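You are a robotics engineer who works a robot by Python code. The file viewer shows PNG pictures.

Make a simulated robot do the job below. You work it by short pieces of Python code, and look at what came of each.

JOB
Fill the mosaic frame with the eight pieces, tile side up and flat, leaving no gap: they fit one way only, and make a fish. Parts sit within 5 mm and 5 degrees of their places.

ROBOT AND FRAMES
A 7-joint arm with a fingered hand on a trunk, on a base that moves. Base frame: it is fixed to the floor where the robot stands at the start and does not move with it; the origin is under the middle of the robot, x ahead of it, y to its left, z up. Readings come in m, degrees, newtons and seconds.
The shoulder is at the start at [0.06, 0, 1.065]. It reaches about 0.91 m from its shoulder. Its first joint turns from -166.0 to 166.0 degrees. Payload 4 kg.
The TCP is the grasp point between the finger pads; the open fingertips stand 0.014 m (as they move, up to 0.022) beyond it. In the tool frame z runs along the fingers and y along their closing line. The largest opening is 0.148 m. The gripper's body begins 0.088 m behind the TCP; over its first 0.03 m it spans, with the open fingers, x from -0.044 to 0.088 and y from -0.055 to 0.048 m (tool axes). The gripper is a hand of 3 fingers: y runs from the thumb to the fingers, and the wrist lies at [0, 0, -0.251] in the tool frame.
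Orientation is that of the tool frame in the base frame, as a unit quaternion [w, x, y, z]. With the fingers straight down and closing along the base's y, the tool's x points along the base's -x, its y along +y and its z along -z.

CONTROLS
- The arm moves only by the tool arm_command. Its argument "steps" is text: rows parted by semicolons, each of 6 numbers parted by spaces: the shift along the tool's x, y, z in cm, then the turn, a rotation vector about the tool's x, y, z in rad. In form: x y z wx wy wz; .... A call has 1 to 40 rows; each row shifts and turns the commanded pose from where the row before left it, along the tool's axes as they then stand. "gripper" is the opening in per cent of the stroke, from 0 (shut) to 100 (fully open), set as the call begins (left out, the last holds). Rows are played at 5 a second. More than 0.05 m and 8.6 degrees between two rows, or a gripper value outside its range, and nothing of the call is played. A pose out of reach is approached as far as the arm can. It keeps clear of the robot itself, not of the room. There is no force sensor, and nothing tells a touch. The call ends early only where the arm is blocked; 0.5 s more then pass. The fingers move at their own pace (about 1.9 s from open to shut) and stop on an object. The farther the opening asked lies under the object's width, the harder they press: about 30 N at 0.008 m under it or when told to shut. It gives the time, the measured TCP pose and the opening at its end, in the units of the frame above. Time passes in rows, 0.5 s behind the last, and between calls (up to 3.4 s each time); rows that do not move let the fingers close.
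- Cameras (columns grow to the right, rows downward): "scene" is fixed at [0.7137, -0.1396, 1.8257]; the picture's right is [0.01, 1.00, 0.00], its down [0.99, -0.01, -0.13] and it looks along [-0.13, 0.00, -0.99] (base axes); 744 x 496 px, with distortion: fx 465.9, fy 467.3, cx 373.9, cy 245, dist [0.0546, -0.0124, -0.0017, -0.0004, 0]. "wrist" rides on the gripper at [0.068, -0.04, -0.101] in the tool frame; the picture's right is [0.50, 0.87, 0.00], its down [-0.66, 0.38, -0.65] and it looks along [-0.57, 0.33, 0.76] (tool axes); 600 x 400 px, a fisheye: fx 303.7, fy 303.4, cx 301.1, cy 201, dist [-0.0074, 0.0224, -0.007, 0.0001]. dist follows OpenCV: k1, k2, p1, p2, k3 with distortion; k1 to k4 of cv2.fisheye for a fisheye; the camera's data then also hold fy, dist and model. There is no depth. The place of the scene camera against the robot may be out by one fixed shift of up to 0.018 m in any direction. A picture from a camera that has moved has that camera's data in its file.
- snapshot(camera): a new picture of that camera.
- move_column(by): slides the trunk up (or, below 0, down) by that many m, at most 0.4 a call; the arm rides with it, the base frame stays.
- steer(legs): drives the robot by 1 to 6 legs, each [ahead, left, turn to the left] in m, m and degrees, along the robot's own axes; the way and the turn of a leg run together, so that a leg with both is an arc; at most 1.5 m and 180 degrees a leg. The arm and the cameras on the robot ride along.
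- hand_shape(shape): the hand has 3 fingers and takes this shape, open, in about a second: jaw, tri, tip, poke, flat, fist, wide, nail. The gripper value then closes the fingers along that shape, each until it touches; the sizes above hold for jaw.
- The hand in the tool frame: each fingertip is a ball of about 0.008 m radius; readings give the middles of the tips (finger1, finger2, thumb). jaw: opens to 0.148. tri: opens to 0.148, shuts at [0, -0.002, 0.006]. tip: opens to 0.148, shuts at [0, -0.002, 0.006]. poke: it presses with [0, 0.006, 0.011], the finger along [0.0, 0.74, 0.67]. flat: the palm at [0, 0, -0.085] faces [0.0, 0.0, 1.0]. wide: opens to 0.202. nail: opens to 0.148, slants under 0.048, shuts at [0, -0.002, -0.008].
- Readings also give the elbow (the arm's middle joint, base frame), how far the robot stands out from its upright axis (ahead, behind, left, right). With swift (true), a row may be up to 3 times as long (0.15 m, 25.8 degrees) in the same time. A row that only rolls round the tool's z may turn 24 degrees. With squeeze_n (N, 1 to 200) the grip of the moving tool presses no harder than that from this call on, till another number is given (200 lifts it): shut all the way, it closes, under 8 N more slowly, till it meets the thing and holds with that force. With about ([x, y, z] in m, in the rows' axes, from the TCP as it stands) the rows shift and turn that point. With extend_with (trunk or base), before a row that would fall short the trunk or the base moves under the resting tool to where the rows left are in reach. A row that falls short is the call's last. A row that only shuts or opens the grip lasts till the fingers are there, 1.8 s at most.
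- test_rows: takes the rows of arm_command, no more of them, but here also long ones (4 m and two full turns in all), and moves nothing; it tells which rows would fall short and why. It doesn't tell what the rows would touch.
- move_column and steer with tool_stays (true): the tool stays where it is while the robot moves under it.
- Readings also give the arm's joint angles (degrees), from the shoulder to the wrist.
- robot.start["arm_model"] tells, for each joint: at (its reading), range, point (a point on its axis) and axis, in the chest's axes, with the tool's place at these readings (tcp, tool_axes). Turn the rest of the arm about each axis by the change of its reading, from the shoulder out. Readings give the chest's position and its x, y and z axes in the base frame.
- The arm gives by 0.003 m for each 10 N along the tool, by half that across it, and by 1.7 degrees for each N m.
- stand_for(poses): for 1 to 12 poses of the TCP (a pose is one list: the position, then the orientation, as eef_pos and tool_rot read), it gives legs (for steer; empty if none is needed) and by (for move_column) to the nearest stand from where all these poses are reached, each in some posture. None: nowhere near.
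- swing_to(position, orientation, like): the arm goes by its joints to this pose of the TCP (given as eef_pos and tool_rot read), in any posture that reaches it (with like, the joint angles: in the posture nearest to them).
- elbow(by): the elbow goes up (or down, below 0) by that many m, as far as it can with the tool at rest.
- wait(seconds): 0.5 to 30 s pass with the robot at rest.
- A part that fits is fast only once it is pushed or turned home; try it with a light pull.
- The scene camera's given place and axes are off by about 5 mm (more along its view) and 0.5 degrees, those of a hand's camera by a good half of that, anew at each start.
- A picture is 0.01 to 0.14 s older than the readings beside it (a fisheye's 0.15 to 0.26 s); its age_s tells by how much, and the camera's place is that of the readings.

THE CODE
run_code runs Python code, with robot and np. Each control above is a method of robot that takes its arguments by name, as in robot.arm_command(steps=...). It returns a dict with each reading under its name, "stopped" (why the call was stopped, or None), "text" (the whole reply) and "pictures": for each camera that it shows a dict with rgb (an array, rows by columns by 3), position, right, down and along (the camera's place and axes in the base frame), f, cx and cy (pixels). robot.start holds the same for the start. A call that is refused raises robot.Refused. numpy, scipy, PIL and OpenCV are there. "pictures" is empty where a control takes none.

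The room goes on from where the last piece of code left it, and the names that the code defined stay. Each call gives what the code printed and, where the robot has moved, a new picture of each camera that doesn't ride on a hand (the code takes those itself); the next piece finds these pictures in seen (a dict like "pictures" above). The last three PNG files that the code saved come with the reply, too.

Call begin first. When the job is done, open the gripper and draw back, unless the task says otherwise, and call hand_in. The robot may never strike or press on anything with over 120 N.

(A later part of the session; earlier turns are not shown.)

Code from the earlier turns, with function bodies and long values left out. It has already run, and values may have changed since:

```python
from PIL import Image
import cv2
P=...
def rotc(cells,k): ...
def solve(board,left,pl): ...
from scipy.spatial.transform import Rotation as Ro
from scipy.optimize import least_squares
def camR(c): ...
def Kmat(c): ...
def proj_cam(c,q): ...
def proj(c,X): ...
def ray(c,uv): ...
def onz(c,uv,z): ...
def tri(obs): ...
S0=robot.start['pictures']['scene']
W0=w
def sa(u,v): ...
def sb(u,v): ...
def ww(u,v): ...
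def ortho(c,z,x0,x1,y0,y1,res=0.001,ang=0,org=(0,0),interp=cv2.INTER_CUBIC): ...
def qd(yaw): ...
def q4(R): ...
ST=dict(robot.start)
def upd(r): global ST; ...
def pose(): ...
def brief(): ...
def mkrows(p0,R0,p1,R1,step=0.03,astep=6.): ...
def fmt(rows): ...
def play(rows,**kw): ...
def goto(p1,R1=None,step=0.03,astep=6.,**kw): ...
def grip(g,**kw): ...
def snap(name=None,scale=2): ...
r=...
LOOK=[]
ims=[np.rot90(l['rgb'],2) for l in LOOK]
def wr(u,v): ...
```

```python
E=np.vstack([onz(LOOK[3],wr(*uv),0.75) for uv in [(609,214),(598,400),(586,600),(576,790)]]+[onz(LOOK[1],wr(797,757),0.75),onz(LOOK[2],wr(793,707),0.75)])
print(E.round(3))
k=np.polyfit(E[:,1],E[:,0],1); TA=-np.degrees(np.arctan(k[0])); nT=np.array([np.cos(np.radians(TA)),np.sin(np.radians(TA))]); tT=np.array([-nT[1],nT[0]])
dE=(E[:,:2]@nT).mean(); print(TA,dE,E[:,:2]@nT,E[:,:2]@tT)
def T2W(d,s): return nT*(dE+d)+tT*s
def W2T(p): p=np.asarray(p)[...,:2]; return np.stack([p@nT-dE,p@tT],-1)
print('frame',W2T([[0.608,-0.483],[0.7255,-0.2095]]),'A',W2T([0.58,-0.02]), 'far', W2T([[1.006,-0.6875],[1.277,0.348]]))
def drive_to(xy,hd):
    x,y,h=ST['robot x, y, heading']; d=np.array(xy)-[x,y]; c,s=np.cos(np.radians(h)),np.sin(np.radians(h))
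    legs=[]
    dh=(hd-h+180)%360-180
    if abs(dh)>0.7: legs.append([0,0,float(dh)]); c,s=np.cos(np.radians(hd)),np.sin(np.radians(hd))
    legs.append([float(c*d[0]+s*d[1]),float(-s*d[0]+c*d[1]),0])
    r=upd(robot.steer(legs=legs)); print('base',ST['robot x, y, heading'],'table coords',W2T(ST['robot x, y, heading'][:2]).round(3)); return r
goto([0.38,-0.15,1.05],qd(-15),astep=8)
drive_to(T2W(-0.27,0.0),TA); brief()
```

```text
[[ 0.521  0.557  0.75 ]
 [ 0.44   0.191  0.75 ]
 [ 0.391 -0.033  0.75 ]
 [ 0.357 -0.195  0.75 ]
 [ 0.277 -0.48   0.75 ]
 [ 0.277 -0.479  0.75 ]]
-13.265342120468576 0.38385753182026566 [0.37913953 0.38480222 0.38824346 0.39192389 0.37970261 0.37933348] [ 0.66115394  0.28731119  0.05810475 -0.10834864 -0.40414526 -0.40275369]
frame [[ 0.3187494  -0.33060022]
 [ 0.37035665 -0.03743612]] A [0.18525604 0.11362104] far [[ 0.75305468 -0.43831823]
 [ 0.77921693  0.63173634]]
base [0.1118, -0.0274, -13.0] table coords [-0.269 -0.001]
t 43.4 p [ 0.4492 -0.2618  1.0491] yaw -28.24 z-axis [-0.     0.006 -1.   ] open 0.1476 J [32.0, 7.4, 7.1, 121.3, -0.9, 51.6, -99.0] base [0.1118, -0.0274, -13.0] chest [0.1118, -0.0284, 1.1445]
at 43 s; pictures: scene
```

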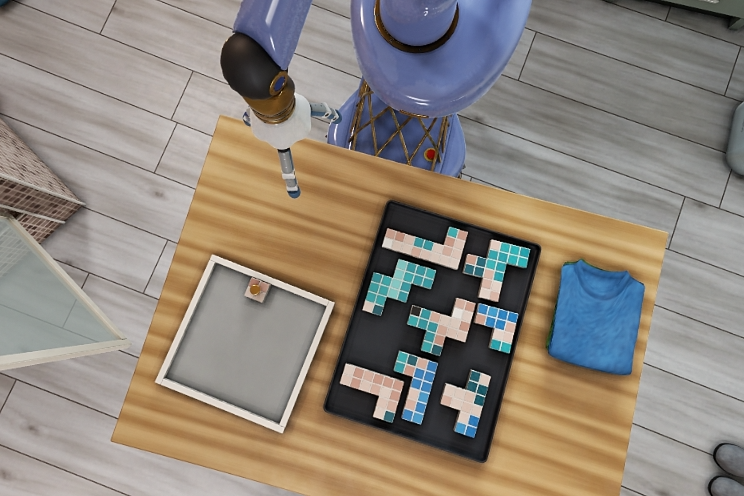

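```python
def yaw_of(R):
    M=R.as_matrix(); return np.degrees(np.arctan2(-M[0,1],M[1,1]))
def plan_rows(p1,yaw1,step=0.03,astep=8.,p0=None,R0=None,J7=None):
    # upright target; picks the way round that keeps joint 7 in range
    if p0 is None: p0,R0=pose()
    p1=np.array(p1,float); y0=yaw_of(R0); bx,by,bh=ST['robot x, y, heading']
    sh=np.array([bx,by])+0.06*np.array([np.cos(np.radians(bh)),np.sin(np.radians(bh))])
    az=lambda p: np.degrees(np.arctan2(p[1]-sh[1],p[0]-sh[0]))
    daz=(az(p1)-az(p0)+180)%360-180
    dy=(yaw1-y0+180)%360-180
    j=ST['joint angles'][6] if J7 is None else J7
    best=min([dy-360,dy,dy+360],key=lambda d: (abs(j-d+daz)>166)*1000+ (abs(j-d+daz)>166)*abs(j-d+daz)*5+abs(d))
    n=int(max(1,np.ceil(np.linalg.norm(p1-p0)/step-1e-6),np.ceil(abs(best)/astep-1e-6)))
    rows=[];R=R0
    for i in range(1,n+1):
        Rn=qd(y0+best*i/n)
        rows.append(list(R.inv().apply((p1-p0)/n)*100)+list((R.inv()*Rn).as_rotvec())); R=Rn
    return rows
def go(p1,yaw1=None,step=0.03,astep=7.5,**kw):
    if yaw1 is None: yaw1=yaw_of(pose()[1])
    r=play(plan_rows(p1,yaw1,step,astep),**kw)
    p,R=pose(); e=np.linalg.norm(p-p1); ea=(yaw_of(R)-yaw1+180)%360-180
    if e>0.004 or abs(ea)>2: print('OFF TARGET',(p-p1).round(4),round(ea,1),[l for l in r['text'].split('\n') if 'short' in l or 'reach' in l])
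    return r
VIEWS=[]
def view(tag=''):
    w=snap(); w['tcp']=pose()[0]; w['R']=pose()[1]; w['tips']=np.array(ST['fingertips']); w['tag']=tag; w['base']=ST['robot x, y, heading']; VIEWS.append(w); return w
def sheet(ws,name,cols=2,sc=1.0):
    ims=[cv2.resize(np.ascontiguousarray(np.rot90(w['rgb'],2)),None,fx=sc,fy=sc,interpolation=cv2.INTER_CUBIC) for w in ws]
    while len(ims)%cols: ims.append(np.zeros_like(ims[0]))
    Image.fromarray(np.vstack([np.hstack(ims[i:i+cols]) for i in range(0,len(ims),cols)])).save(name)
for p,y in [([0.60,-0.33,0.90],-50),([0.66,-0.27,0.88],-90),([0.57,-0.40,0.86],-20),([0.56,-0.10,0.90],10),([0.56,0.05,0.90],-30),([0.62,0.14,0.90],-110),([0.72,0.0,0.90],-200),([0.70,-0.04,0.90],-40)]:
    go(p,y); brief(); view()
sheet(VIEWS[:4],'s0.png',2,1.3); sheet(VIEWS[4:8],'s1.png',2,1.3)
```

```text
t 45.5 p [ 0.5982 -0.3298  0.9017] yaw -50.05 z-axis [-0.004  0.002 -1.   ] open 0.1476 J [22.3, 45.2, 2.3, 90.3, -2.5, 44.8, -71.7] base [0.1114, -0.0273, -13.0] chest [0.1105, -0.0287, 1.1442]
t 47.2 p [ 0.6612 -0.2695  0.88  ] yaw -90.16 z-axis [ 0.006 -0.006 -1.   ] open 0.1476 J [7.2, 50.7, -7.0, 84.0, 7.4, 45.3, -29.6] base [0.1114, -0.0273, -13.0] chest [0.1107, -0.0288, 1.1442]
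t 49.6 p [ 0.5686 -0.4009  0.8575] yaw -19.7 z-axis [-0.006  0.003 -1.   ] open 0.1476 J [35.8, 53.2, 10.6, 84.2, -12.3, 44.2, -103.8] base [0.1114, -0.0273, -13.0] chest [0.1107, -0.029, 1.1441]
t 52.4 p [ 0.5611 -0.1     0.9024] yaw 9.76 z-axis [ 0.002  0.    -1.   ] open 0.1476 J [10.0, 31.8, 17.2, 119.7, -17.5, 30.6, -92.9] base [0.1114, -0.0273, -13.0] chest [0.1129, -0.0293, 1.1434]
t 54.4 p [0.5596 0.0509 0.8982] yaw -29.91 z-axis [ 0.004 -0.001 -1.   ] open 0.1476 J [-20.5, 31.8, 7.0, 118.5, -7.6, 29.9, -40.0] base [0.1114, -0.0273, -13.0] chest [0.1127, -0.0292, 1.1434]
t 57.1 p [0.6201 0.14   0.9013] yaw -110.2 z-axis [-0.003 -0.002 -1.   ] open 0.1476 J [-45.3, 42.0, -13.9, 98.3, 13.8, 41.6, 31.7] base [0.1114, -0.0273, -13.0] chest [0.1128, -0.0292, 1.1438]
t 59.8 p [ 7.215e-01 -2.000e-04  9.010e-01] yaw 160.42 z-axis [-0.001  0.004 -1.   ] open 0.1476 J [-37.2, 55.1, -32.9, 79.6, 33.2, 55.1, 92.9] base [0.1114, -0.0273, -13.0] chest [0.1128, -0.0292, 1.1438]
t 64.6 p [ 0.6997 -0.0404  0.8999] yaw -39.99 z-axis [ 0.001 -0.003 -1.   ] open 0.1476 J [-11.9, 46.8, 2.1, 86.8, -2.2, 46.3, -48.0] base [0.1114, -0.0273, -13.0] chest [0.1128, -0.0293, 1.1434]
at 65 s; pictures: scene, s0.png, s1.png
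```

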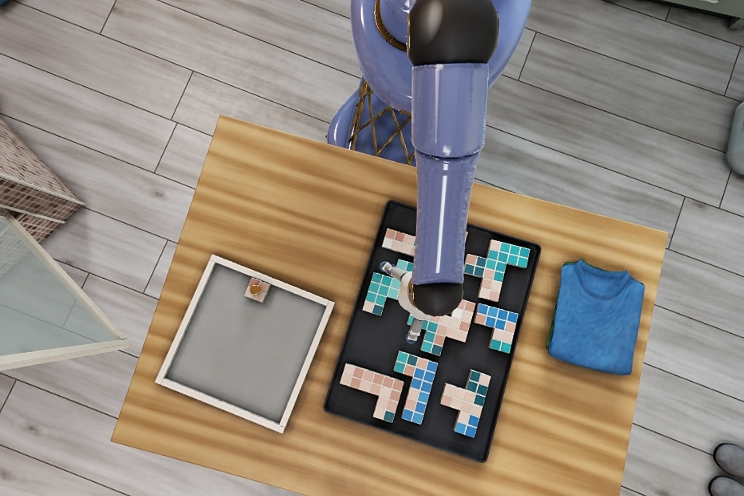

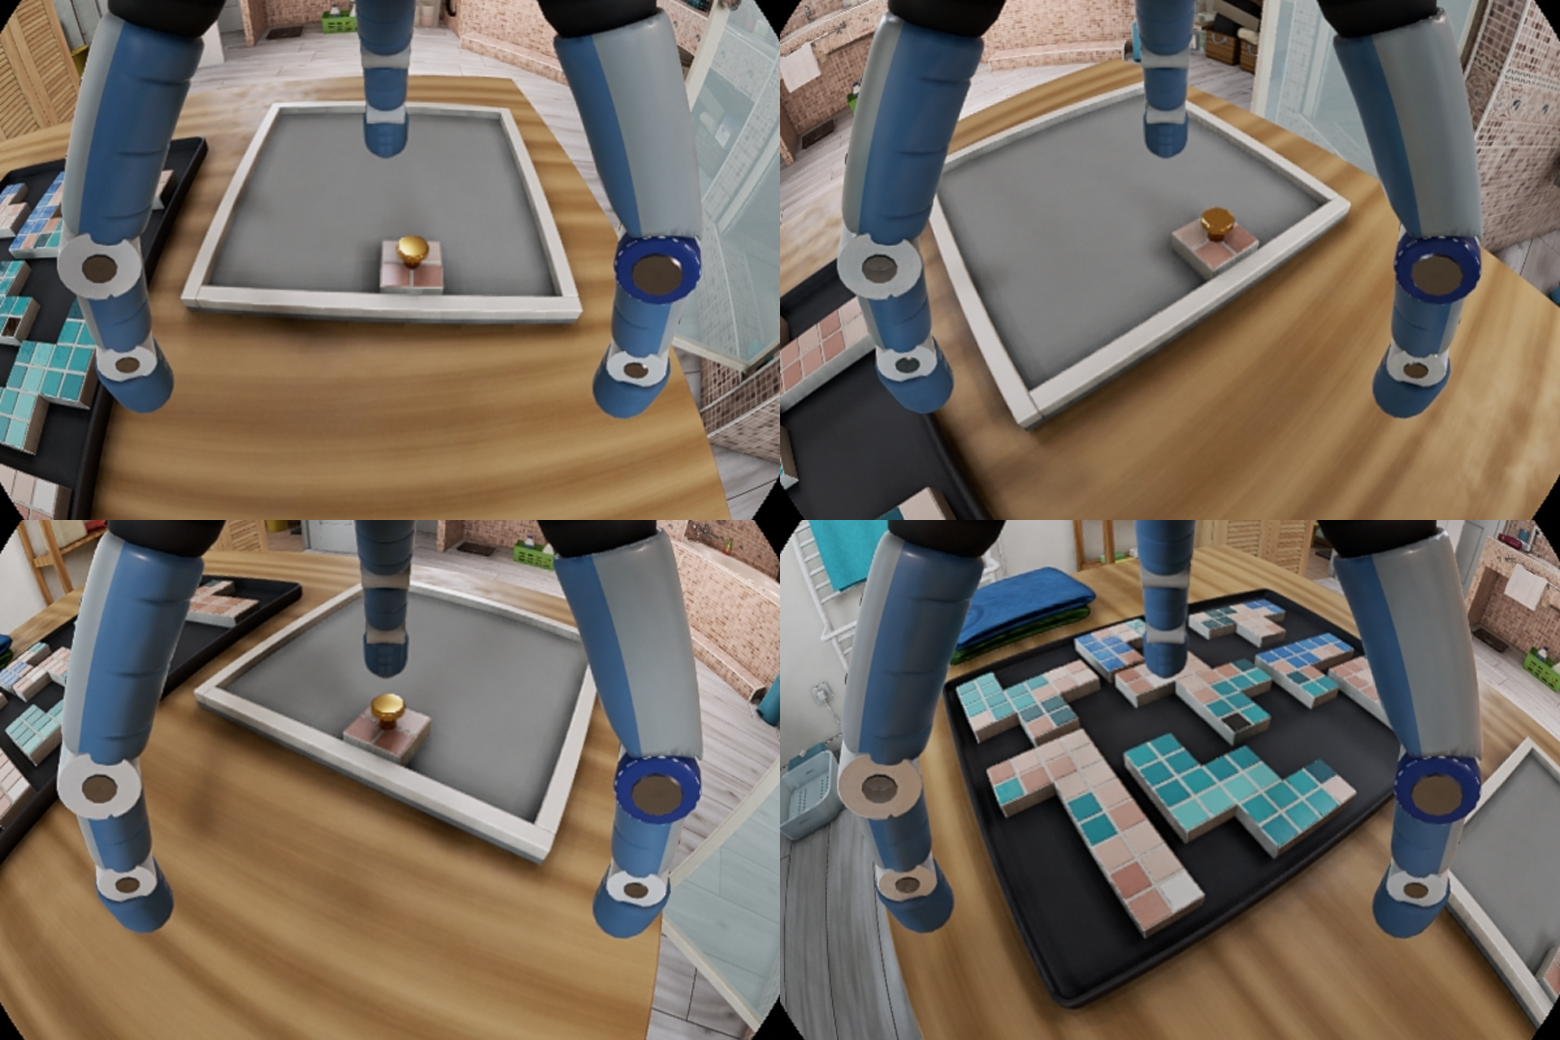

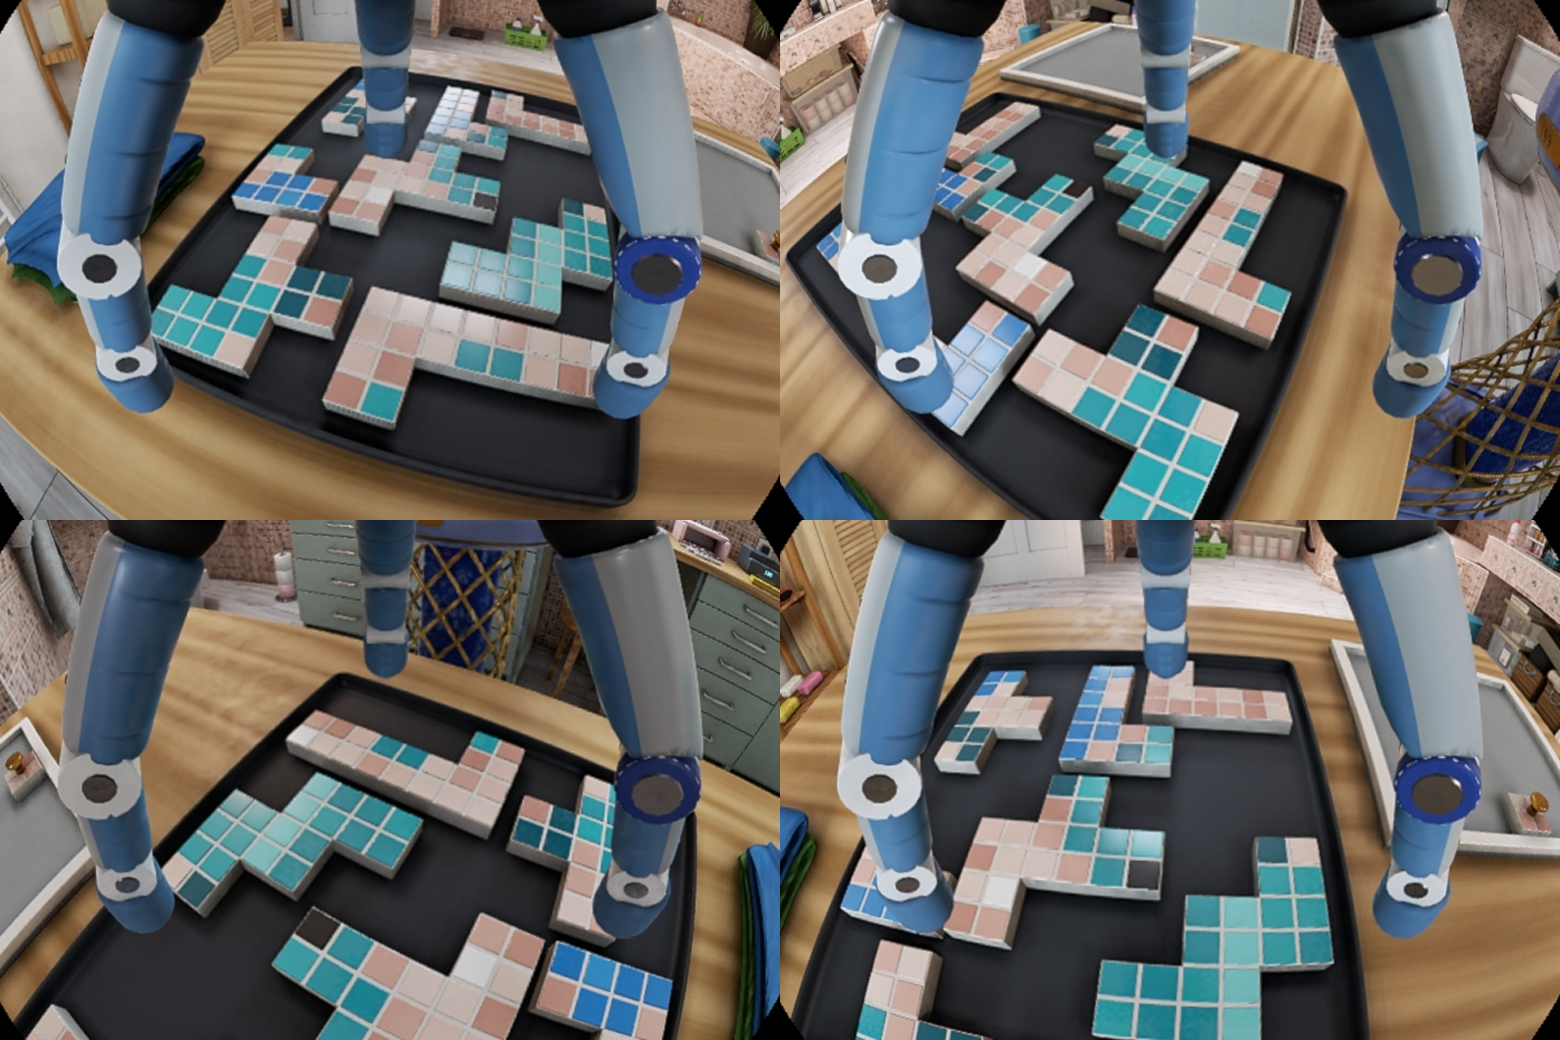

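```python
ims=[ortho(w,0.772,0.48,1.0,-0.22,0.26,0.001) for w in VIEWS[3:8]]+[ortho(S0,0.772,0.48,1.0,-0.22,0.26,0.001)]
Image.fromarray(np.vstack([np.hstack(ims[:3]),np.hstack(ims[3:])])).save('o.png')
for w in VIEWS[:3]:
    Rm=w['R'].as_matrix(); print((Rm.T@(w['position']-w['tcp'])).round(4),(Rm.T@camR(w)).round(4).tolist())
```

```text
[ 0.0674 -0.0389 -0.1012] [[0.5006, -0.654, -0.5671], [0.8656, 0.3802, 0.3258], [0.0024, -0.654, 0.7565]]
[ 0.0677 -0.0409 -0.1029] [[0.5002, -0.6547, -0.5669], [0.866, 0.3794, 0.3259], [0.0017, -0.654, 0.7566]]
[ 0.0685 -0.0398 -0.1026] [[0.5008, -0.6543, -0.5665], [0.8656, 0.379, 0.3273], [0.0005, -0.6542, 0.7563]]
at 65 s; pictures: o.png
```

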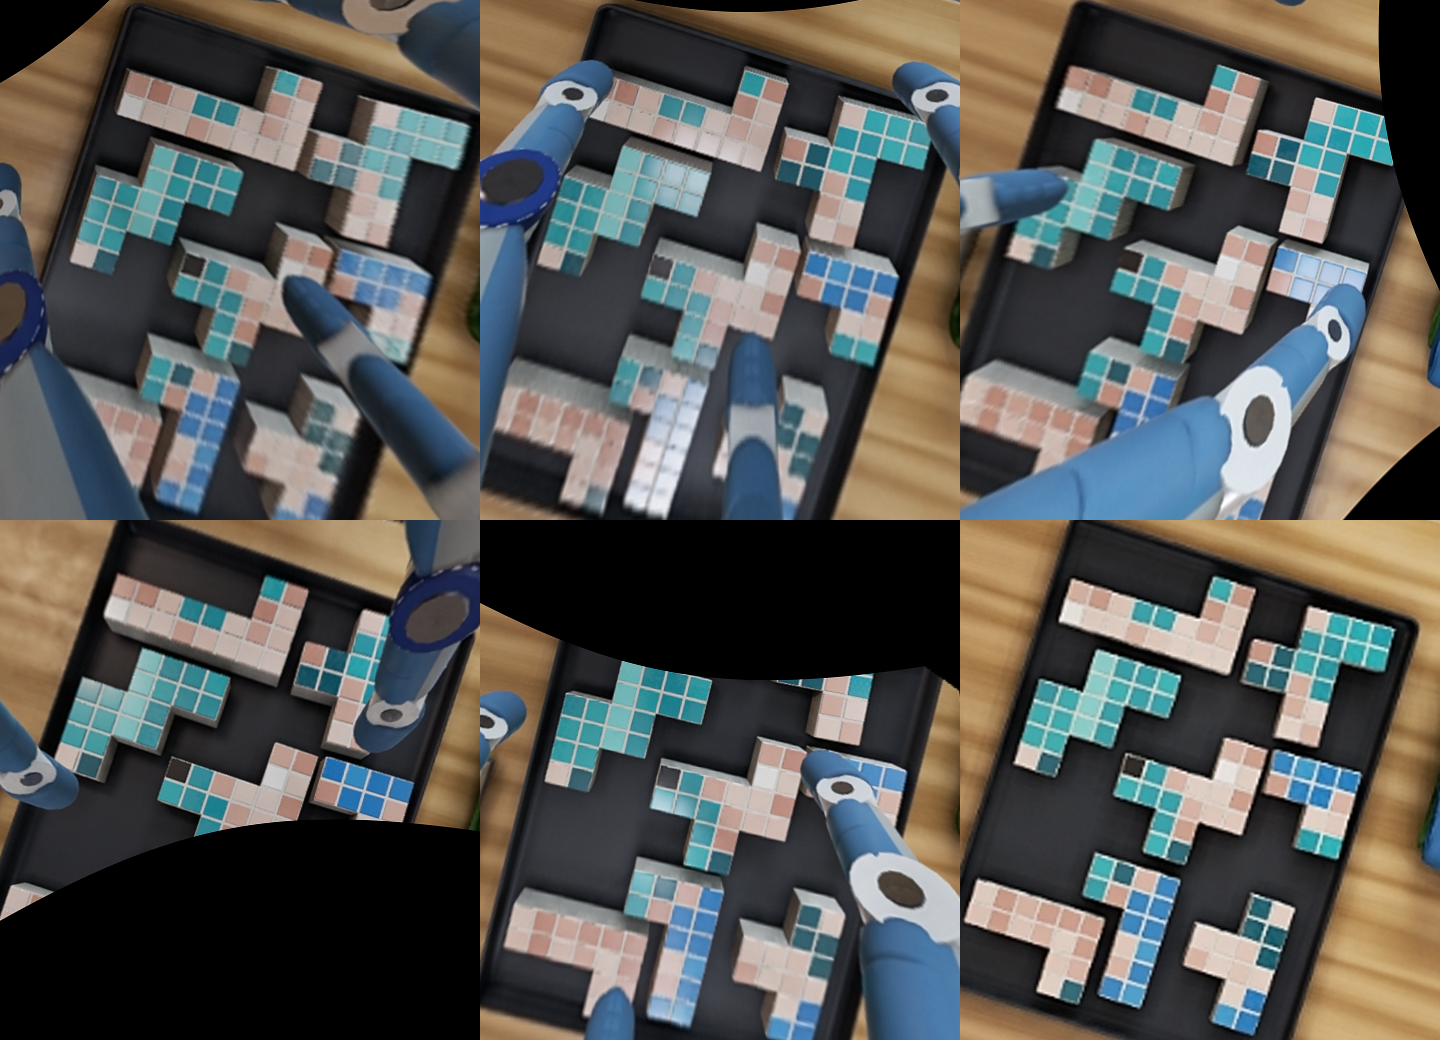

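```python
from scipy.special import erf
from scipy.ndimage import map_coordinates
CS=0.045
def rot2(a): a=np.radians(a); return np.array([[np.cos(a),-np.sin(a)],[np.sin(a),np.cos(a)]])
def tiles(n): return {(2*r+i,2*c+j) for r,c in P[n] for i in (0,1) for j in (0,1)}
P['#']=[(0,0)]
def segs(n):
    T=tiles(n); inn=[];out=[]
    for (r,c) in sorted(T):
        for dr,dc in [(1,0),(0,1),(-1,0),(0,-1)]:
            mid=np.array([r+.5+dr*.5,c+.5+dc*.5])/2
            if (r+dr,c+dc) in T:
                if dr+dc>0: inn.append((mid,np.array([dr,dc],float)))
            else: out.append((mid,np.array([dr,dc],float)))
    return inn,out
SEG={n:segs(n) for n in P}
CEN={n:np.mean(P[n],0)+.5 for n in P}
# piece pose: centre of mass x,y, angle, top z, (tilt x, tilt y)
def pR(ps):
    R=Ro.from_euler('z',ps[2],degrees=True)
    if len(ps)>4: R=Ro.from_rotvec([np.radians(ps[4]),np.radians(ps[5]),0])*R
    return R.as_matrix()
def L2W(n,ps,L,cs=None,dz=0.):
    L=(np.atleast_2d(L)-CEN[n])*(cs or CS)
    return np.c_[L,np.zeros(len(L))+dz]@pR(ps).T+[ps[0],ps[1],ps[3]]
CAL=np.zeros(6)
def cal(w,c=None,extra=None):
    c=CAL if c is None else c
    if w['model']!='fisheye': return w
    if extra is not None: c=c+extra
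    Rm=camR(w); u,_,vt=np.linalg.svd(Rm); Rm=u@vt
    R2=Rm@Ro.from_rotvec(c[3:6]).as_matrix()
    o=dict(w); o['position']=w['position']+Rm@c[:3]; o['right'],o['down'],o['along']=R2.T
    return o
def fmask(w):
    if w['model']!='fisheye': return np.zeros(w['rgb'].shape[:2],bool)
    if 'mask' in w: return w['mask']
    m=np.zeros((400,600),np.uint8)
    tips=w['tips']; Rm=w['R'].as_matrix()
    for i,t in enumerate(tips):
        d=np.array([[.866,.5],[-.866,.5],[0,-1]][i]); r=t[:2]@d
        pts=[(r,t[2],0.0105),(r+(0.082-r)*0.25,t[2]-0.014,0.0105),(r+(0.082-r)*0.35-0.008,t[2]-0.045,0.0125),(0.045,-0.10,0.0135)]
        for a,b in zip(pts[:-1],pts[1:]):
            for s in np.linspace(0,1,14):
                q=np.array(a)*(1-s)+np.array(b)*s
                X=w['tcp']+Rm@np.r_[d*q[0],q[1]]
                uv=proj(w,X)[0]; rad=305*q[2]/np.linalg.norm(X-w['position'])*1.1
                cv2.circle(m,(int(uv[0]),int(uv[1])),int(rad),1,-1)
    w['mask']=m>0; return w['mask']
def sample(w,uv):
    im=w.setdefault('f32',w['rgb'].astype(np.float32))
    return cv2.remap(im,uv[...,0].astype(np.float32),uv[...,1].astype(np.float32),cv2.INTER_CUBIC)
def profiles(w,c,M,N,Tn,rng,half,dt=0.0002):
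    t=np.arange(-rng,rng+1e-9,dt); s=np.linspace(-half,half,11)
    X=M[:,None,None,:]+t[None,:,None,None]*N[:,None,None,:]+s[None,None,:,None]*Tn[:,None,None,:]
    uv=proj(c,X.reshape(-1,3)).reshape(len(M),len(t),len(s),2)
    H,W_=w['rgb'].shape[:2]
    ok=((uv[...,0]>2)&(uv[...,0]<W_-3)&(uv[...,1]>2)&(uv[...,1]<H-3)).all((1,2))
    mk=fmask(w); ui=np.clip(uv.round().astype(int),0,[W_-1,H-1])
    ok&=~mk[ui[...,1],ui[...,0]].any((1,2))
    pr=sample(w,uv.reshape(len(M)*len(t),len(s),2)).reshape(len(M),len(t),len(s),3).mean(2)
    a=proj(c,M); dn=proj(c,M+N*1e-3)-a; dtv=proj(c,M+Tn*1e-3)-a
    nu=np.c_[-dtv[:,1],dtv[:,0]]; nu/=np.linalg.norm(nu,axis=1)[:,None]; sc=(nu*dn).sum(1); nu*=np.sign(sc)[:,None]
    return t,pr,ok,nu,np.abs(sc)
GW=0.0021
def meas_grout(w,n,ps,srch=0.003,c=None):
    c=c or cal(w); inn=SEG[n][0]
    L=np.array([m for m,_ in inn]); Nl=np.array([d for _,d in inn]); R=pR(ps)
    M=L2W(n,ps,L); N=np.c_[Nl,np.zeros(len(L))]@R.T; Tn=np.c_[-Nl[:,1],Nl[:,0],np.zeros(len(L))]@R.T
    t,pr,ok,nu,sc=profiles(w,c,M,N,Tn,srch+0.0042,0.0065)
    res=[]
    offs=np.arange(-srch,srch+1e-9,0.0001)
    for i in np.where(ok&(sc>0.55 if w['model']=='fisheye' else sc>0.2))[0]:
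        sg=np.hypot(0.6/sc[i]*1e-3,0.0002)*2**.5
        tt=t[None,:]-offs[:,None]
        a=.5*(1-erf((tt+GW/2)/sg)); b=.5*(1+erf((tt-GW/2)/sg)); A=np.stack([a,1-a-b,b],-1)
        wt=np.exp(-(tt/0.0038)**4)
        AtA=np.einsum('oti,ot,otj->oij',A,wt,A); Aty=np.einsum('oti,ot,tc->oic',A,wt,pr[i])
        co=np.linalg.solve(AtA,Aty); r=pr[i][None]-A@co; e=((r**2).sum(-1)*wt).sum(1)/wt.sum(1)
        ridge=np.minimum(np.linalg.norm(co[:,1]-co[:,0],axis=1),np.linalg.norm(co[:,1]-co[:,2],axis=1))
        big=np.maximum(np.linalg.norm(co[:,1]-co[:,0],axis=1),np.linalg.norm(co[:,1]-co[:,2],axis=1))
        good=((co[:,1]-co[:,0])*(co[:,1]-co[:,2])).sum(1)>0
        score=np.where(good,(ridge*big)/(e+6),0); j=score.argmax()
        if 0<j<len(offs)-1 and score[j]>25 and ridge[j]>12:
            res.append((L[i],proj(c,M[i]+N[i]*offs[j])[0],nu[i],min(1,ridge[j]/60),sc[i]))
    return res
def draw(w,items,name=None,sc=2,c=None):
    c=c or cal(w); im=cv2.resize(w['rgb'],None,fx=sc,fy=sc,interpolation=cv2.INTER_CUBIC)
    for n,ps,col in items:
        for m,d in SEG[n][1]:
            tv=np.array([-d[1],d[0]]); pts=proj(c,L2W(n,ps,m+np.linspace(-.25,.25,3)[:,None]*tv))
            cv2.polylines(im,[np.round(((pts+.5)*sc-.5)*8).astype(np.int32)],False,col,1,cv2.LINE_AA,3)
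    if w['model']=='fisheye': im=np.ascontiguousarray(np.rot90(im,2))
    if name: Image.fromarray(im).save(name)
    return im
# first guesses from corners in the scene picture
CORN={'A':[((1,0),(387,190)),((2,0),(360,285)),((2,4),(740,400)),((0,4),(791,209))],
'B':[((0,1),(908,247)),((0,3),(1103,295)),((3,1),(840,536)),((3,2),(938,560)),((1,0),(790,319))],
'C':[((0,1),(444,345)),((0,3),(632,400)),((3,0),(262,599)),((3,1),(355,629))],
'D':[((1,0),(513,575)),((0,3),(828,563)),((2,3),(776,762)),((3,1),(554,803))],
'E':[((0,0),(845,565)),((0,2),(1043,617)),((2,2),(996,817)),((2,1),(897,790))],
'F':[((0,0),(181,866)),((1,0),(149,965)),((0,3),(471,958)),((2,3),(413,1165))],
'G':[((0,0),(447,802)),((0,2),(642,862)),((3,2),(556,1173)),((3,1),(458,1141))],
'H':[((0,1),(806,897)),((0,2),(907,930)),((3,2),(821,1240)),((1,0),(680,964))]}
PS={}
for n,cs in CORN.items():
    L=np.array([a for a,_ in cs],float); X=onz(S0,[sa(*b) for _,b in cs],0.772)
    f=least_squares(lambda p:(L2W(n,[*p[:3],0.772],L,p[3])-X)[:,:2].ravel()*1000,[X[0,0],X[0,1],-15,0.045])
    PS[n]=np.array([f.x[0]+0.001,f.x[1]+0.008,f.x[2],0.772]); print(n,f.x.round(4))
ims=[]
for w in VIEWS[4:8]:
    im=draw(w,[(n,PS[n],(255,255,0)) for n in PS],sc=1); mk=np.rot90(fmask(w),2); im[mk]=im[mk]*0.6; ims.append(im)
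Image.fromarray(np.vstack([np.hstack(ims[:2]),np.hstack(ims[2:])])).save('o.png')
```

```text
A [ 5.82000e-01 -1.38000e-02 -1.70966e+01  4.49000e-02]
B [  0.6281   0.1348 -14.9501   0.0448]
C [  0.6681  -0.0885 -17.5142   0.0446]
D [ 7.56600e-01  1.22000e-02 -1.67071e+01  4.49000e-02]
E [  0.7588   0.1352 -15.492    0.0449]
F [  0.8939  -0.138  -17.5479   0.0447]
G [  0.8824  -0.048  -17.2936   0.0451]
H [  0.9205   0.0624 -18.2676   0.045 ]
at 65 s; pictures: o.png
```

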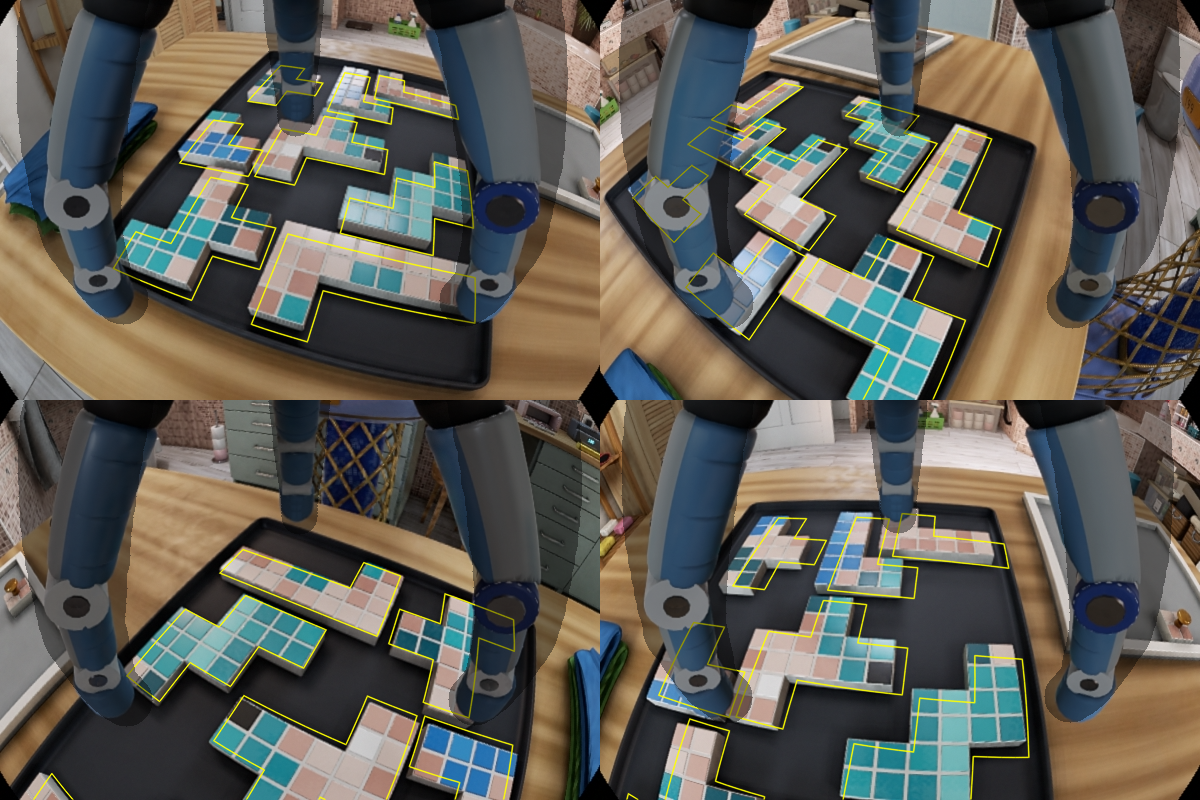

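```python
PS0={n:PS[n]-[0.001,0.008,0,0] for n in PS}
COL={}
for n in PS0:
    COL[n]={}
    for t in tiles(n):
        g=np.array([[a,b] for a in (.35,.5,.65) for b in (.35,.5,.65)])
        uv=proj(S0,L2W(n,PS0[n],(np.array(t)+g)/2))
        COL[n][t]=sample(S0,uv[None]).mean((0,1))
def local_img(w,n,ps,mar=0.02,res=0.001,c=None,dz=0.):
    c=c or cal(w); mx=np.max(P[n],0)+1
    a=np.arange(-mar,mx[0]*CS+mar,res)+res/2; b=np.arange(-mar,mx[1]*CS+mar,res)+res/2
    A,B=np.meshgrid(a,b,indexing='ij')
    uv=proj(c,L2W(n,ps,np.c_[A.ravel(),B.ravel()]/CS,dz=dz)).reshape(*A.shape,2)
    H,W_=w['rgb'].shape[:2]; ui=np.clip(uv.round().astype(int),0,[W_-1,H-1])
    ok=(uv[...,0]>0)&(uv[...,0]<W_-1)&(uv[...,1]>0)&(uv[...,1]<H-1)&~fmask(w)[ui[...,1],ui[...,0]]
    return sample(w,uv),ok,A,B
def template(n,res=0.001):
    mx=np.max(P[n],0)+1; k=4
    a=(np.arange(int(round(mx[0]*CS/res))*k)+.5)*res/k; b=(np.arange(int(round(mx[1]*CS/res))*k)+.5)*res/k
    A,B=np.meshgrid(a,b,indexing='ij'); im=np.zeros(A.shape+(3,),np.float32); m=np.zeros(A.shape,np.float32)
    ti=(A/(CS/2)).astype(int); tj=(B/(CS/2)).astype(int)
    for t,cl in COL[n].items():
        s=(ti==t[0])&(tj==t[1]); im[s]=cl; m[s]=1
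    g=(np.abs((A+CS/4)%(CS/2)-CS/4)<GW/2)|(np.abs((B+CS/4)%(CS/2)-CS/4)<GW/2); im[g]=[215,210,205]
    sz=(A.shape[1]//k,A.shape[0]//k)
    return cv2.resize(im,sz,interpolation=cv2.INTER_AREA),(cv2.resize(m,sz,interpolation=cv2.INTER_AREA)>.99).astype(np.float32)
def coarse(w,n,ps,mar=0.018,angs=(0,),c=None,minfrac=0.3):
    T,m=template(n); best=(-1,None,0)
    def hp(im,mm):
        mm=mm.astype(np.float32)[...,None]
        return (cv2.GaussianBlur(im*mm,(0,0),0.8)/(cv2.GaussianBlur(mm,(0,0),0.8)[...,None]+1e-6))*mm
    for da in angs:
        p=np.array(ps,float); p[2]+=da
        I,ok,_,_=local_img(w,n,p,mar,c=c); ok=ok.astype(np.float32); I=hp(I,ok); Tt=hp(T,m)
        cc=lambda a,b: cv2.matchTemplate(np.ascontiguousarray(a,np.float32),np.ascontiguousarray(b,np.float32),cv2.TM_CCORR).astype(float)
        N=cc(ok,m)+1e-3; num=0;vI=0;vT=0
        for ch in range(3):
            i=I[...,ch]/100;t=Tt[...,ch]/100
            sI=cc(i,m); sT=cc(ok,t)
            num=num+cc(i,t)-sI*sT/N; vI=vI+cc(i*i,m)-sI**2/N; vT=vT+cc(ok,t*t)-sT**2/N
        s=num/np.sqrt(np.maximum(vI*vT,1e-6)); s[N<minfrac*m.sum()]=-1
        j=np.unravel_index(s.argmax(),s.shape)
        if s[j]>best[0]:
            d=np.array(j)*0.001-mar; p[:2]+=rot2(p[2])@d; best=(s[j],p,N[j]/m.sum())
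    return best
OBS=[]
for vi in range(3,8):
    w=VIEWS[vi]
    for n in PS:
        s,p,fr=coarse(w,n,PS[n])
        if p is None or s<0.7: continue
        ms=meas_grout(w,n,p)
        print(vi,n,round(s,2),round(fr,2),((p-PS[n])[:2]*1000).round(1),len(ms))
        if len(ms)>=4: OBS.append((vi,n,ms))
```

```text
3 A 0.84 1.0 [12.6 13.9] 21
3 C 0.77 1.0 [16.  10.7] 28
3 D 0.9 0.75 [18.3 12.3] 7
3 G 0.87 1.0 [21.9  9.9] 0
3 H 0.85 0.99 [22.7 11.5] 0
4 A 0.86 0.9 [13.2  2.2] 12
4 B 0.87 0.97 [16.6  8. ] 23
4 D 0.83 0.9 [19.3  1.5] 9
4 E 0.85 1.0 [20.8  7.7] 8
5 A 0.85 1.0 [ 7.4 -6.5] 19
5 B 0.9 0.97 [11.9 -2.1] 23
5 C 0.79 0.78 [ 10.3 -10.6] 10
5 D 0.86 1.0 [13.9 -9.4] 17
5 G 0.7 0.44 [ 15.1 -12. ] 3
6 A 0.81 1.0 [-2.6  1.8] 21
6 B 0.9 0.56 [2.5 5.5] 13
6 D 0.84 0.78 [ 5.1 -0.5] 16
6 E 0.9 0.68 [7.4 4.2] 10
7 B 0.84 0.3 [-5.4 10.8] 3
7 D 0.8 0.93 [ 6.6 11.6] 20
at 65 s; pictures: none, as the robot has not moved
```

```python
def pack(ms): return (np.array([m[0] for m in ms]),np.array([m[1] for m in ms]),np.array([m[2] for m in ms]),np.array([m[3] for m in ms]))
def resid(c,n,ps,pk,cs=None):
    L,uv,nu,wt=pk
    return ((proj(c,L2W(n,ps,L,cs))-uv)*nu).sum(1)*wt/0.25
def bundle(OBS,PS,fixcs=None,sp=0.0007,sr=0.0015):
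    names=sorted({o[1] for o in OBS}); vs=sorted({o[0] for o in OBS}); pk=[pack(o[2]) for o in OBS]
    x0=np.r_[CAL*1000,PS[names[0]][3]*1000,CS*1000,np.concatenate([PS[n][:3]*[1000,1000,1] for n in names]),np.zeros(6*len(vs))]
    def un(x):
        ps={n:np.r_[x[8+3*i:11+3*i]/[1000,1000,1],x[6]/1000] for i,n in enumerate(names)}
        ex={v:x[8+3*len(names)+6*i:][:6]/1000 for i,v in enumerate(vs)}
        return x[:6]/1000,(fixcs or x[7]/1000),ps,ex
    def f(x):
        c,cs,ps,ex=un(x); cams={v:cal(VIEWS[v],c,ex[v]) for v in vs}
        r=[resid(cams[v],n,ps[n],k,cs) for (v,n,_),k in zip(OBS,pk)]
        r=np.concatenate(r); r=np.sign(r)*np.sqrt(4*np.log1p(r*r/4))
        return np.r_[r,c[:3]/0.003,c[3:]/0.005,np.concatenate([e/np.r_[[sp]*3,[sr]*3] for e in ex.values()]),(x[7]-45)/1]
    s=least_squares(f,x0,diff_step=None,max_nfev=60); c,cs,ps,ex=un(s.x)
    sd=np.sqrt(np.diag(np.linalg.pinv(s.jac.T@s.jac)))
    print('cal',(c*1000).round(2),'+-',sd[:6].round(2),'z',round(s.x[6],2),'+-',sd[6].round(2),'cs',round(cs*1000,3),'+-',sd[7].round(3),'rms',np.sqrt(np.mean(s.fun**2)).round(2))
    for v in vs: print(v,(ex[v]*1000).round(2))
    return c,cs,ps,ex
for n in PS: PS[n]=PS[n]+[0.008,0,0,0.007]
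CAL,cs_,ps_,EX=bundle(OBS,PS); PS.update(ps_)
for n in PS: PS[n][3]=ps_['A'][3]
OBS=[]
for vi in range(3,8):
    w=VIEWS[vi]; c=cal(w,extra=EX[vi])
    for n in PS:
        p=PS[n]
        if n not in ps_:
            s,p,fr=coarse(w,n,PS[n],c=c)
            if p is None or s<0.7: continue
        ms=meas_grout(w,n,p,c=c)
        if len(ms)>=4: OBS.append((vi,n,ms))
CAL,cs_,ps_,EX=bundle(OBS,PS); PS.update(ps_)
for n in PS: print(n,PS[n].round(4),n in ps_)
ims=[draw(VIEWS[v],[(n,PS[n],(255,255,0)) for n in PS],sc=2,c=cal(VIEWS[v],extra=EX[v])) for v in (5,7)]
Image.fromarray(np.vstack(ims)).save('o.png')
```

```text
cal [-2.37  3.84  3.29 -3.7   1.21 -9.4 ] +- [0.69 2.07 2.34 1.24 2.54 2.69] z 791.48 +- 3.19 cs 42.882 +- 0.208 rms 1.26
3 [ 0.74 -0.49 -0.48  0.54  0.14  1.33]
4 [ 0.75 -0.31  0.28  1.01 -2.79  5.46]
5 [ 0.23  0.65  0.71 -1.8   1.85 -1.9 ]
6 [-0.94 -0.23 -0.46  0.72  2.44 -6.94]
7 [-0.91  0.6   0.13 -0.81 -1.53  1.21]
cal [-1.51  4.44  3.81 -3.34 -1.72 -8.28] +- [0.66 2.06 2.33 1.1  2.43 2.62] z 792.51 +- 3.17 cs 42.9 +- 0.2 rms 1.21
3 [ 1.11 -0.44 -0.42 -0.12 -1.47  1.96]
4 [ 0.24 -0.18 -0.19  0.69 -2.07  5.89]
5 [ 0.05  1.02  0.27 -1.53  2.6  -2.07]
6 [-0.87 -0.13 -0.83  1.32  2.33 -7.9 ]
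7 [-0.61 -0.03  1.38 -0.65 -1.54  1.37]
A [ 5.92600e-01 -3.10000e-03 -1.79526e+01  7.92500e-01] True
B [  0.6376   0.1393 -14.8584   0.7925] True
C [  0.6751  -0.0742 -17.7096   0.7925] True
D [  0.7594   0.0216 -17.6258   0.7925] True
E [  0.7626   0.1389 -16.0112   0.7925] True
F [  0.9029  -0.13   -17.5479   0.7915] False
G [  1.0012  -0.0747 -17.2513   0.7925] True
H [  0.9295   0.0704 -18.2676   0.7915] False
at 65 s; pictures: o.png
```

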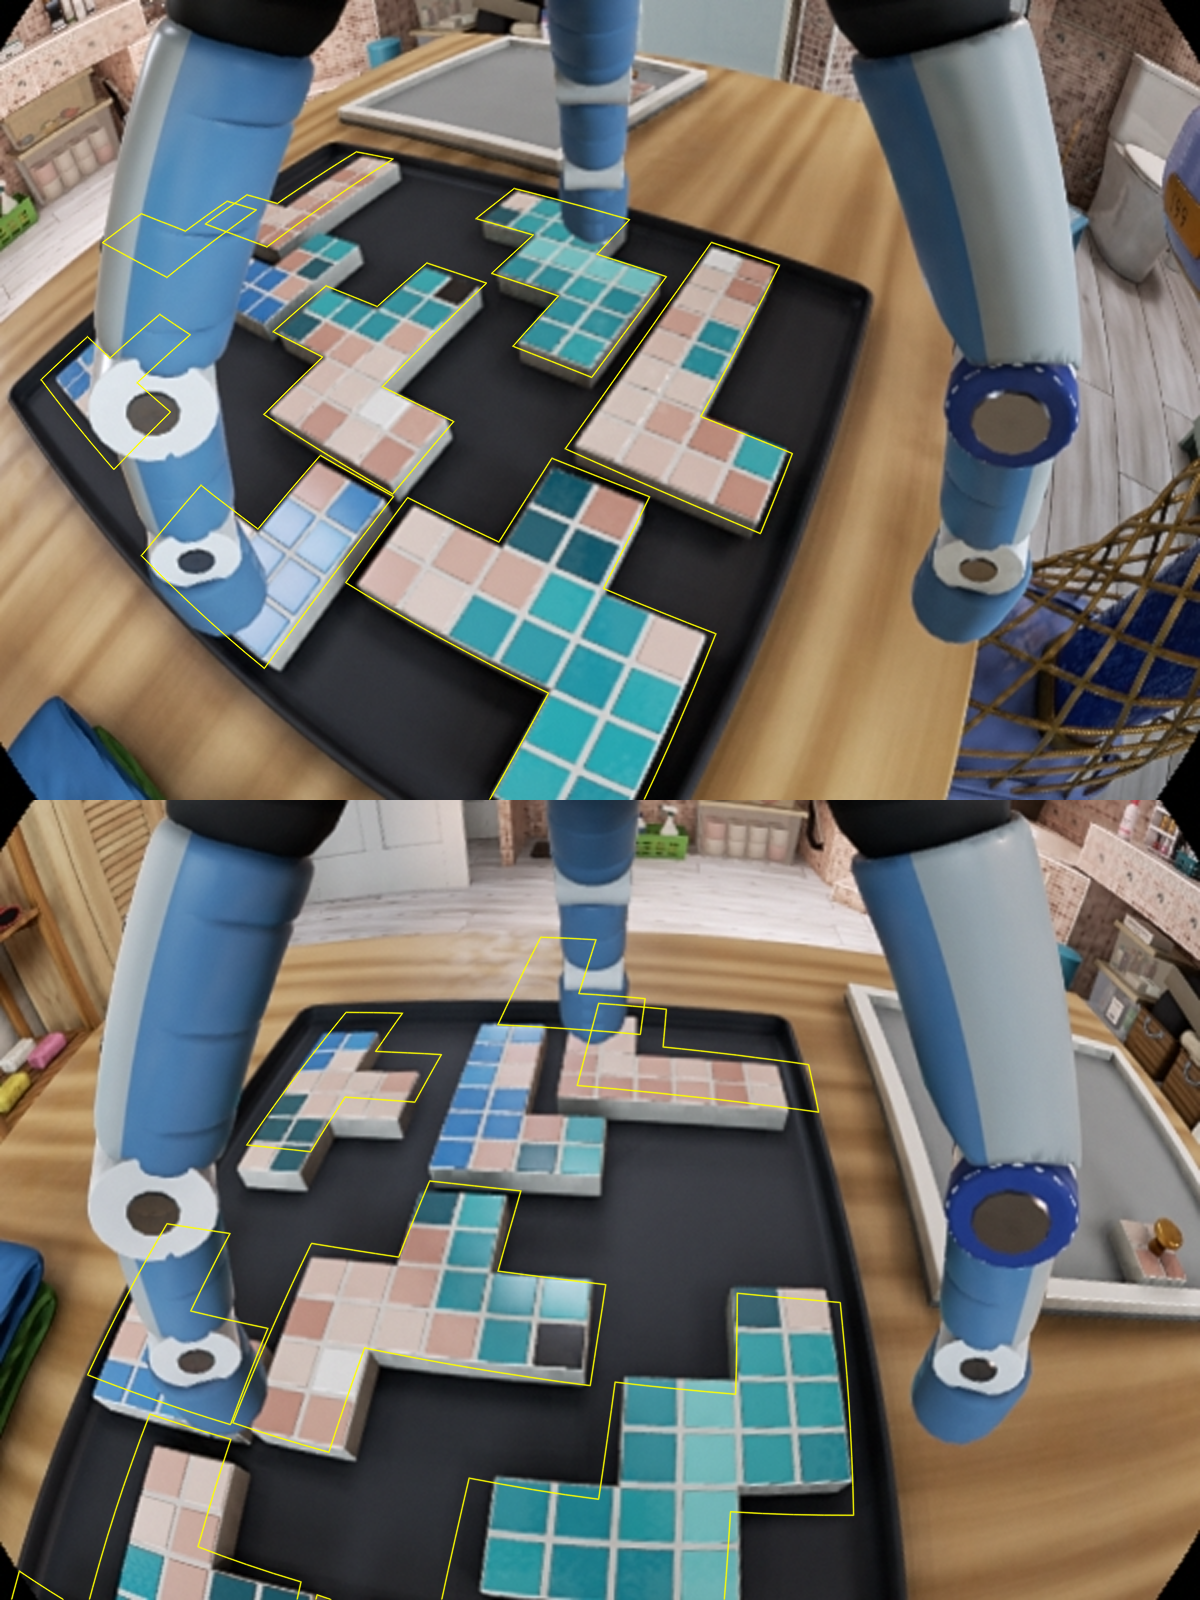

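```python
def view(tag='',wait=0.6):
    if wait: upd(robot.wait(seconds=wait))
    w=snap(); w['tcp']=pose()[0]; w['R']=pose()[1]; w['tips']=np.array(ST['fingertips']); w['tag']=tag; w['base']=ST['robot x, y, heading']; VIEWS.append(w); return w
w=view(); brief(); print(np.abs(w['rgb'].astype(float)-VIEWS[7]['rgb']).mean(), w['position']-VIEWS[7]['position'])
fl=cv2.calcOpticalFlowFarneback(cv2.cvtColor(VIEWS[7]['rgb'],cv2.COLOR_RGB2GRAY),cv2.cvtColor(w['rgb'],cv2.COLOR_RGB2GRAY),None,0.5,3,21,3,5,1.2,0)
print('flow',np.median(fl[100:250,220:400].reshape(-1,2),0))
for p,y,tx,ty in [([0.68,0.03,0.86],-40,0,0),([0.64,-0.06,0.85],20,0,0),([0.58,0.05,0.86],-30,0,0),([0.62,0.05,0.93],-30,0,25),([0.64,0.12,0.87],-110,0,0),([0.66,0.0,0.90],-110,20,0),([0.72,0.02,0.87],-200,0,0),([0.66,0.06,0.96],-200,0,-15)]:
    go(p,y)
    if tx or ty: goto(p,Ro.from_rotvec(np.radians([tx,ty,0]))*qd(y))
    view(); brief()
go([0.62,0.0,0.95],-110)
sheet(VIEWS[9:17],'s0.png',3,0.9)
```

```text
t 65.2 p [ 0.6998 -0.0401  0.8999] yaw -40.13 z-axis [ 0.002 -0.001 -1.   ] open 0.1476 J [-11.9, 46.9, 2.1, 86.8, -2.2, 46.4, -47.8] base [0.1114, -0.0273, -13.0] chest [0.1128, -0.0292, 1.1434]
24.44715972222222 [0.0014 0.0003 0.0005]
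flow [-2.7431827   0.34060523]
t 66.8 p [0.679  0.0305 0.8589] yaw -40.24 z-axis [ 0.002 -0.001 -1.   ] open 0.1476 J [-19.7, 49.5, 2.0, 90.7, -2.4, 39.8, -39.8] base [0.1114, -0.0273, -13.0] chest [0.1128, -0.0292, 1.1434]
t 69.6 p [ 0.6407 -0.0593  0.8512] yaw 20.04 z-axis [ 0.  0. -1.] open 0.1476 J [1.8, 46.8, 16.7, 101.8, -21.6, 34.6, -95.3] base [0.1114, -0.0273, -13.0] chest [0.1128, -0.0292, 1.1434]
t 72.0 p [0.5795 0.0488 0.859 ] yaw -30.02 z-axis [ 0.  0. -1.] open 0.1476 J [-23.3, 39.1, 2.8, 113.8, -4.0, 27.3, -43.9] base [0.1114, -0.0273, -13.0] chest [0.1128, -0.0291, 1.1435]
t 75.1 p [0.6194 0.0486 0.9291] yaw -27.57 z-axis [-0.423  0.004 -0.906] open 0.1476 J [-18.4, 51.3, 6.2, 76.5, -0.3, 76.9, -49.5] base [0.1114, -0.0273, -13.0] chest [0.1128, -0.0292, 1.1435]
Traceback (most recent call last):
  File "code15", line 9, in <module>
    go(p,y)
    ~~^^^^^
  File "code10", line 22, in go
    r=play(plan_rows(p1,yaw1,step,astep),**kw)
  File "code6", line 24, in play
    r=upd(robot.arm_command(steps=fmt(rows[i:i+40]),**kw))
          ~~~~~~~~~~~~~~~~~^^^^^^^^^^^^^^^^^^^^^^^^^^^^^^
Refused: row 1 steps farther than a row can; nothing moved
at 75 s; pictures: scene
```

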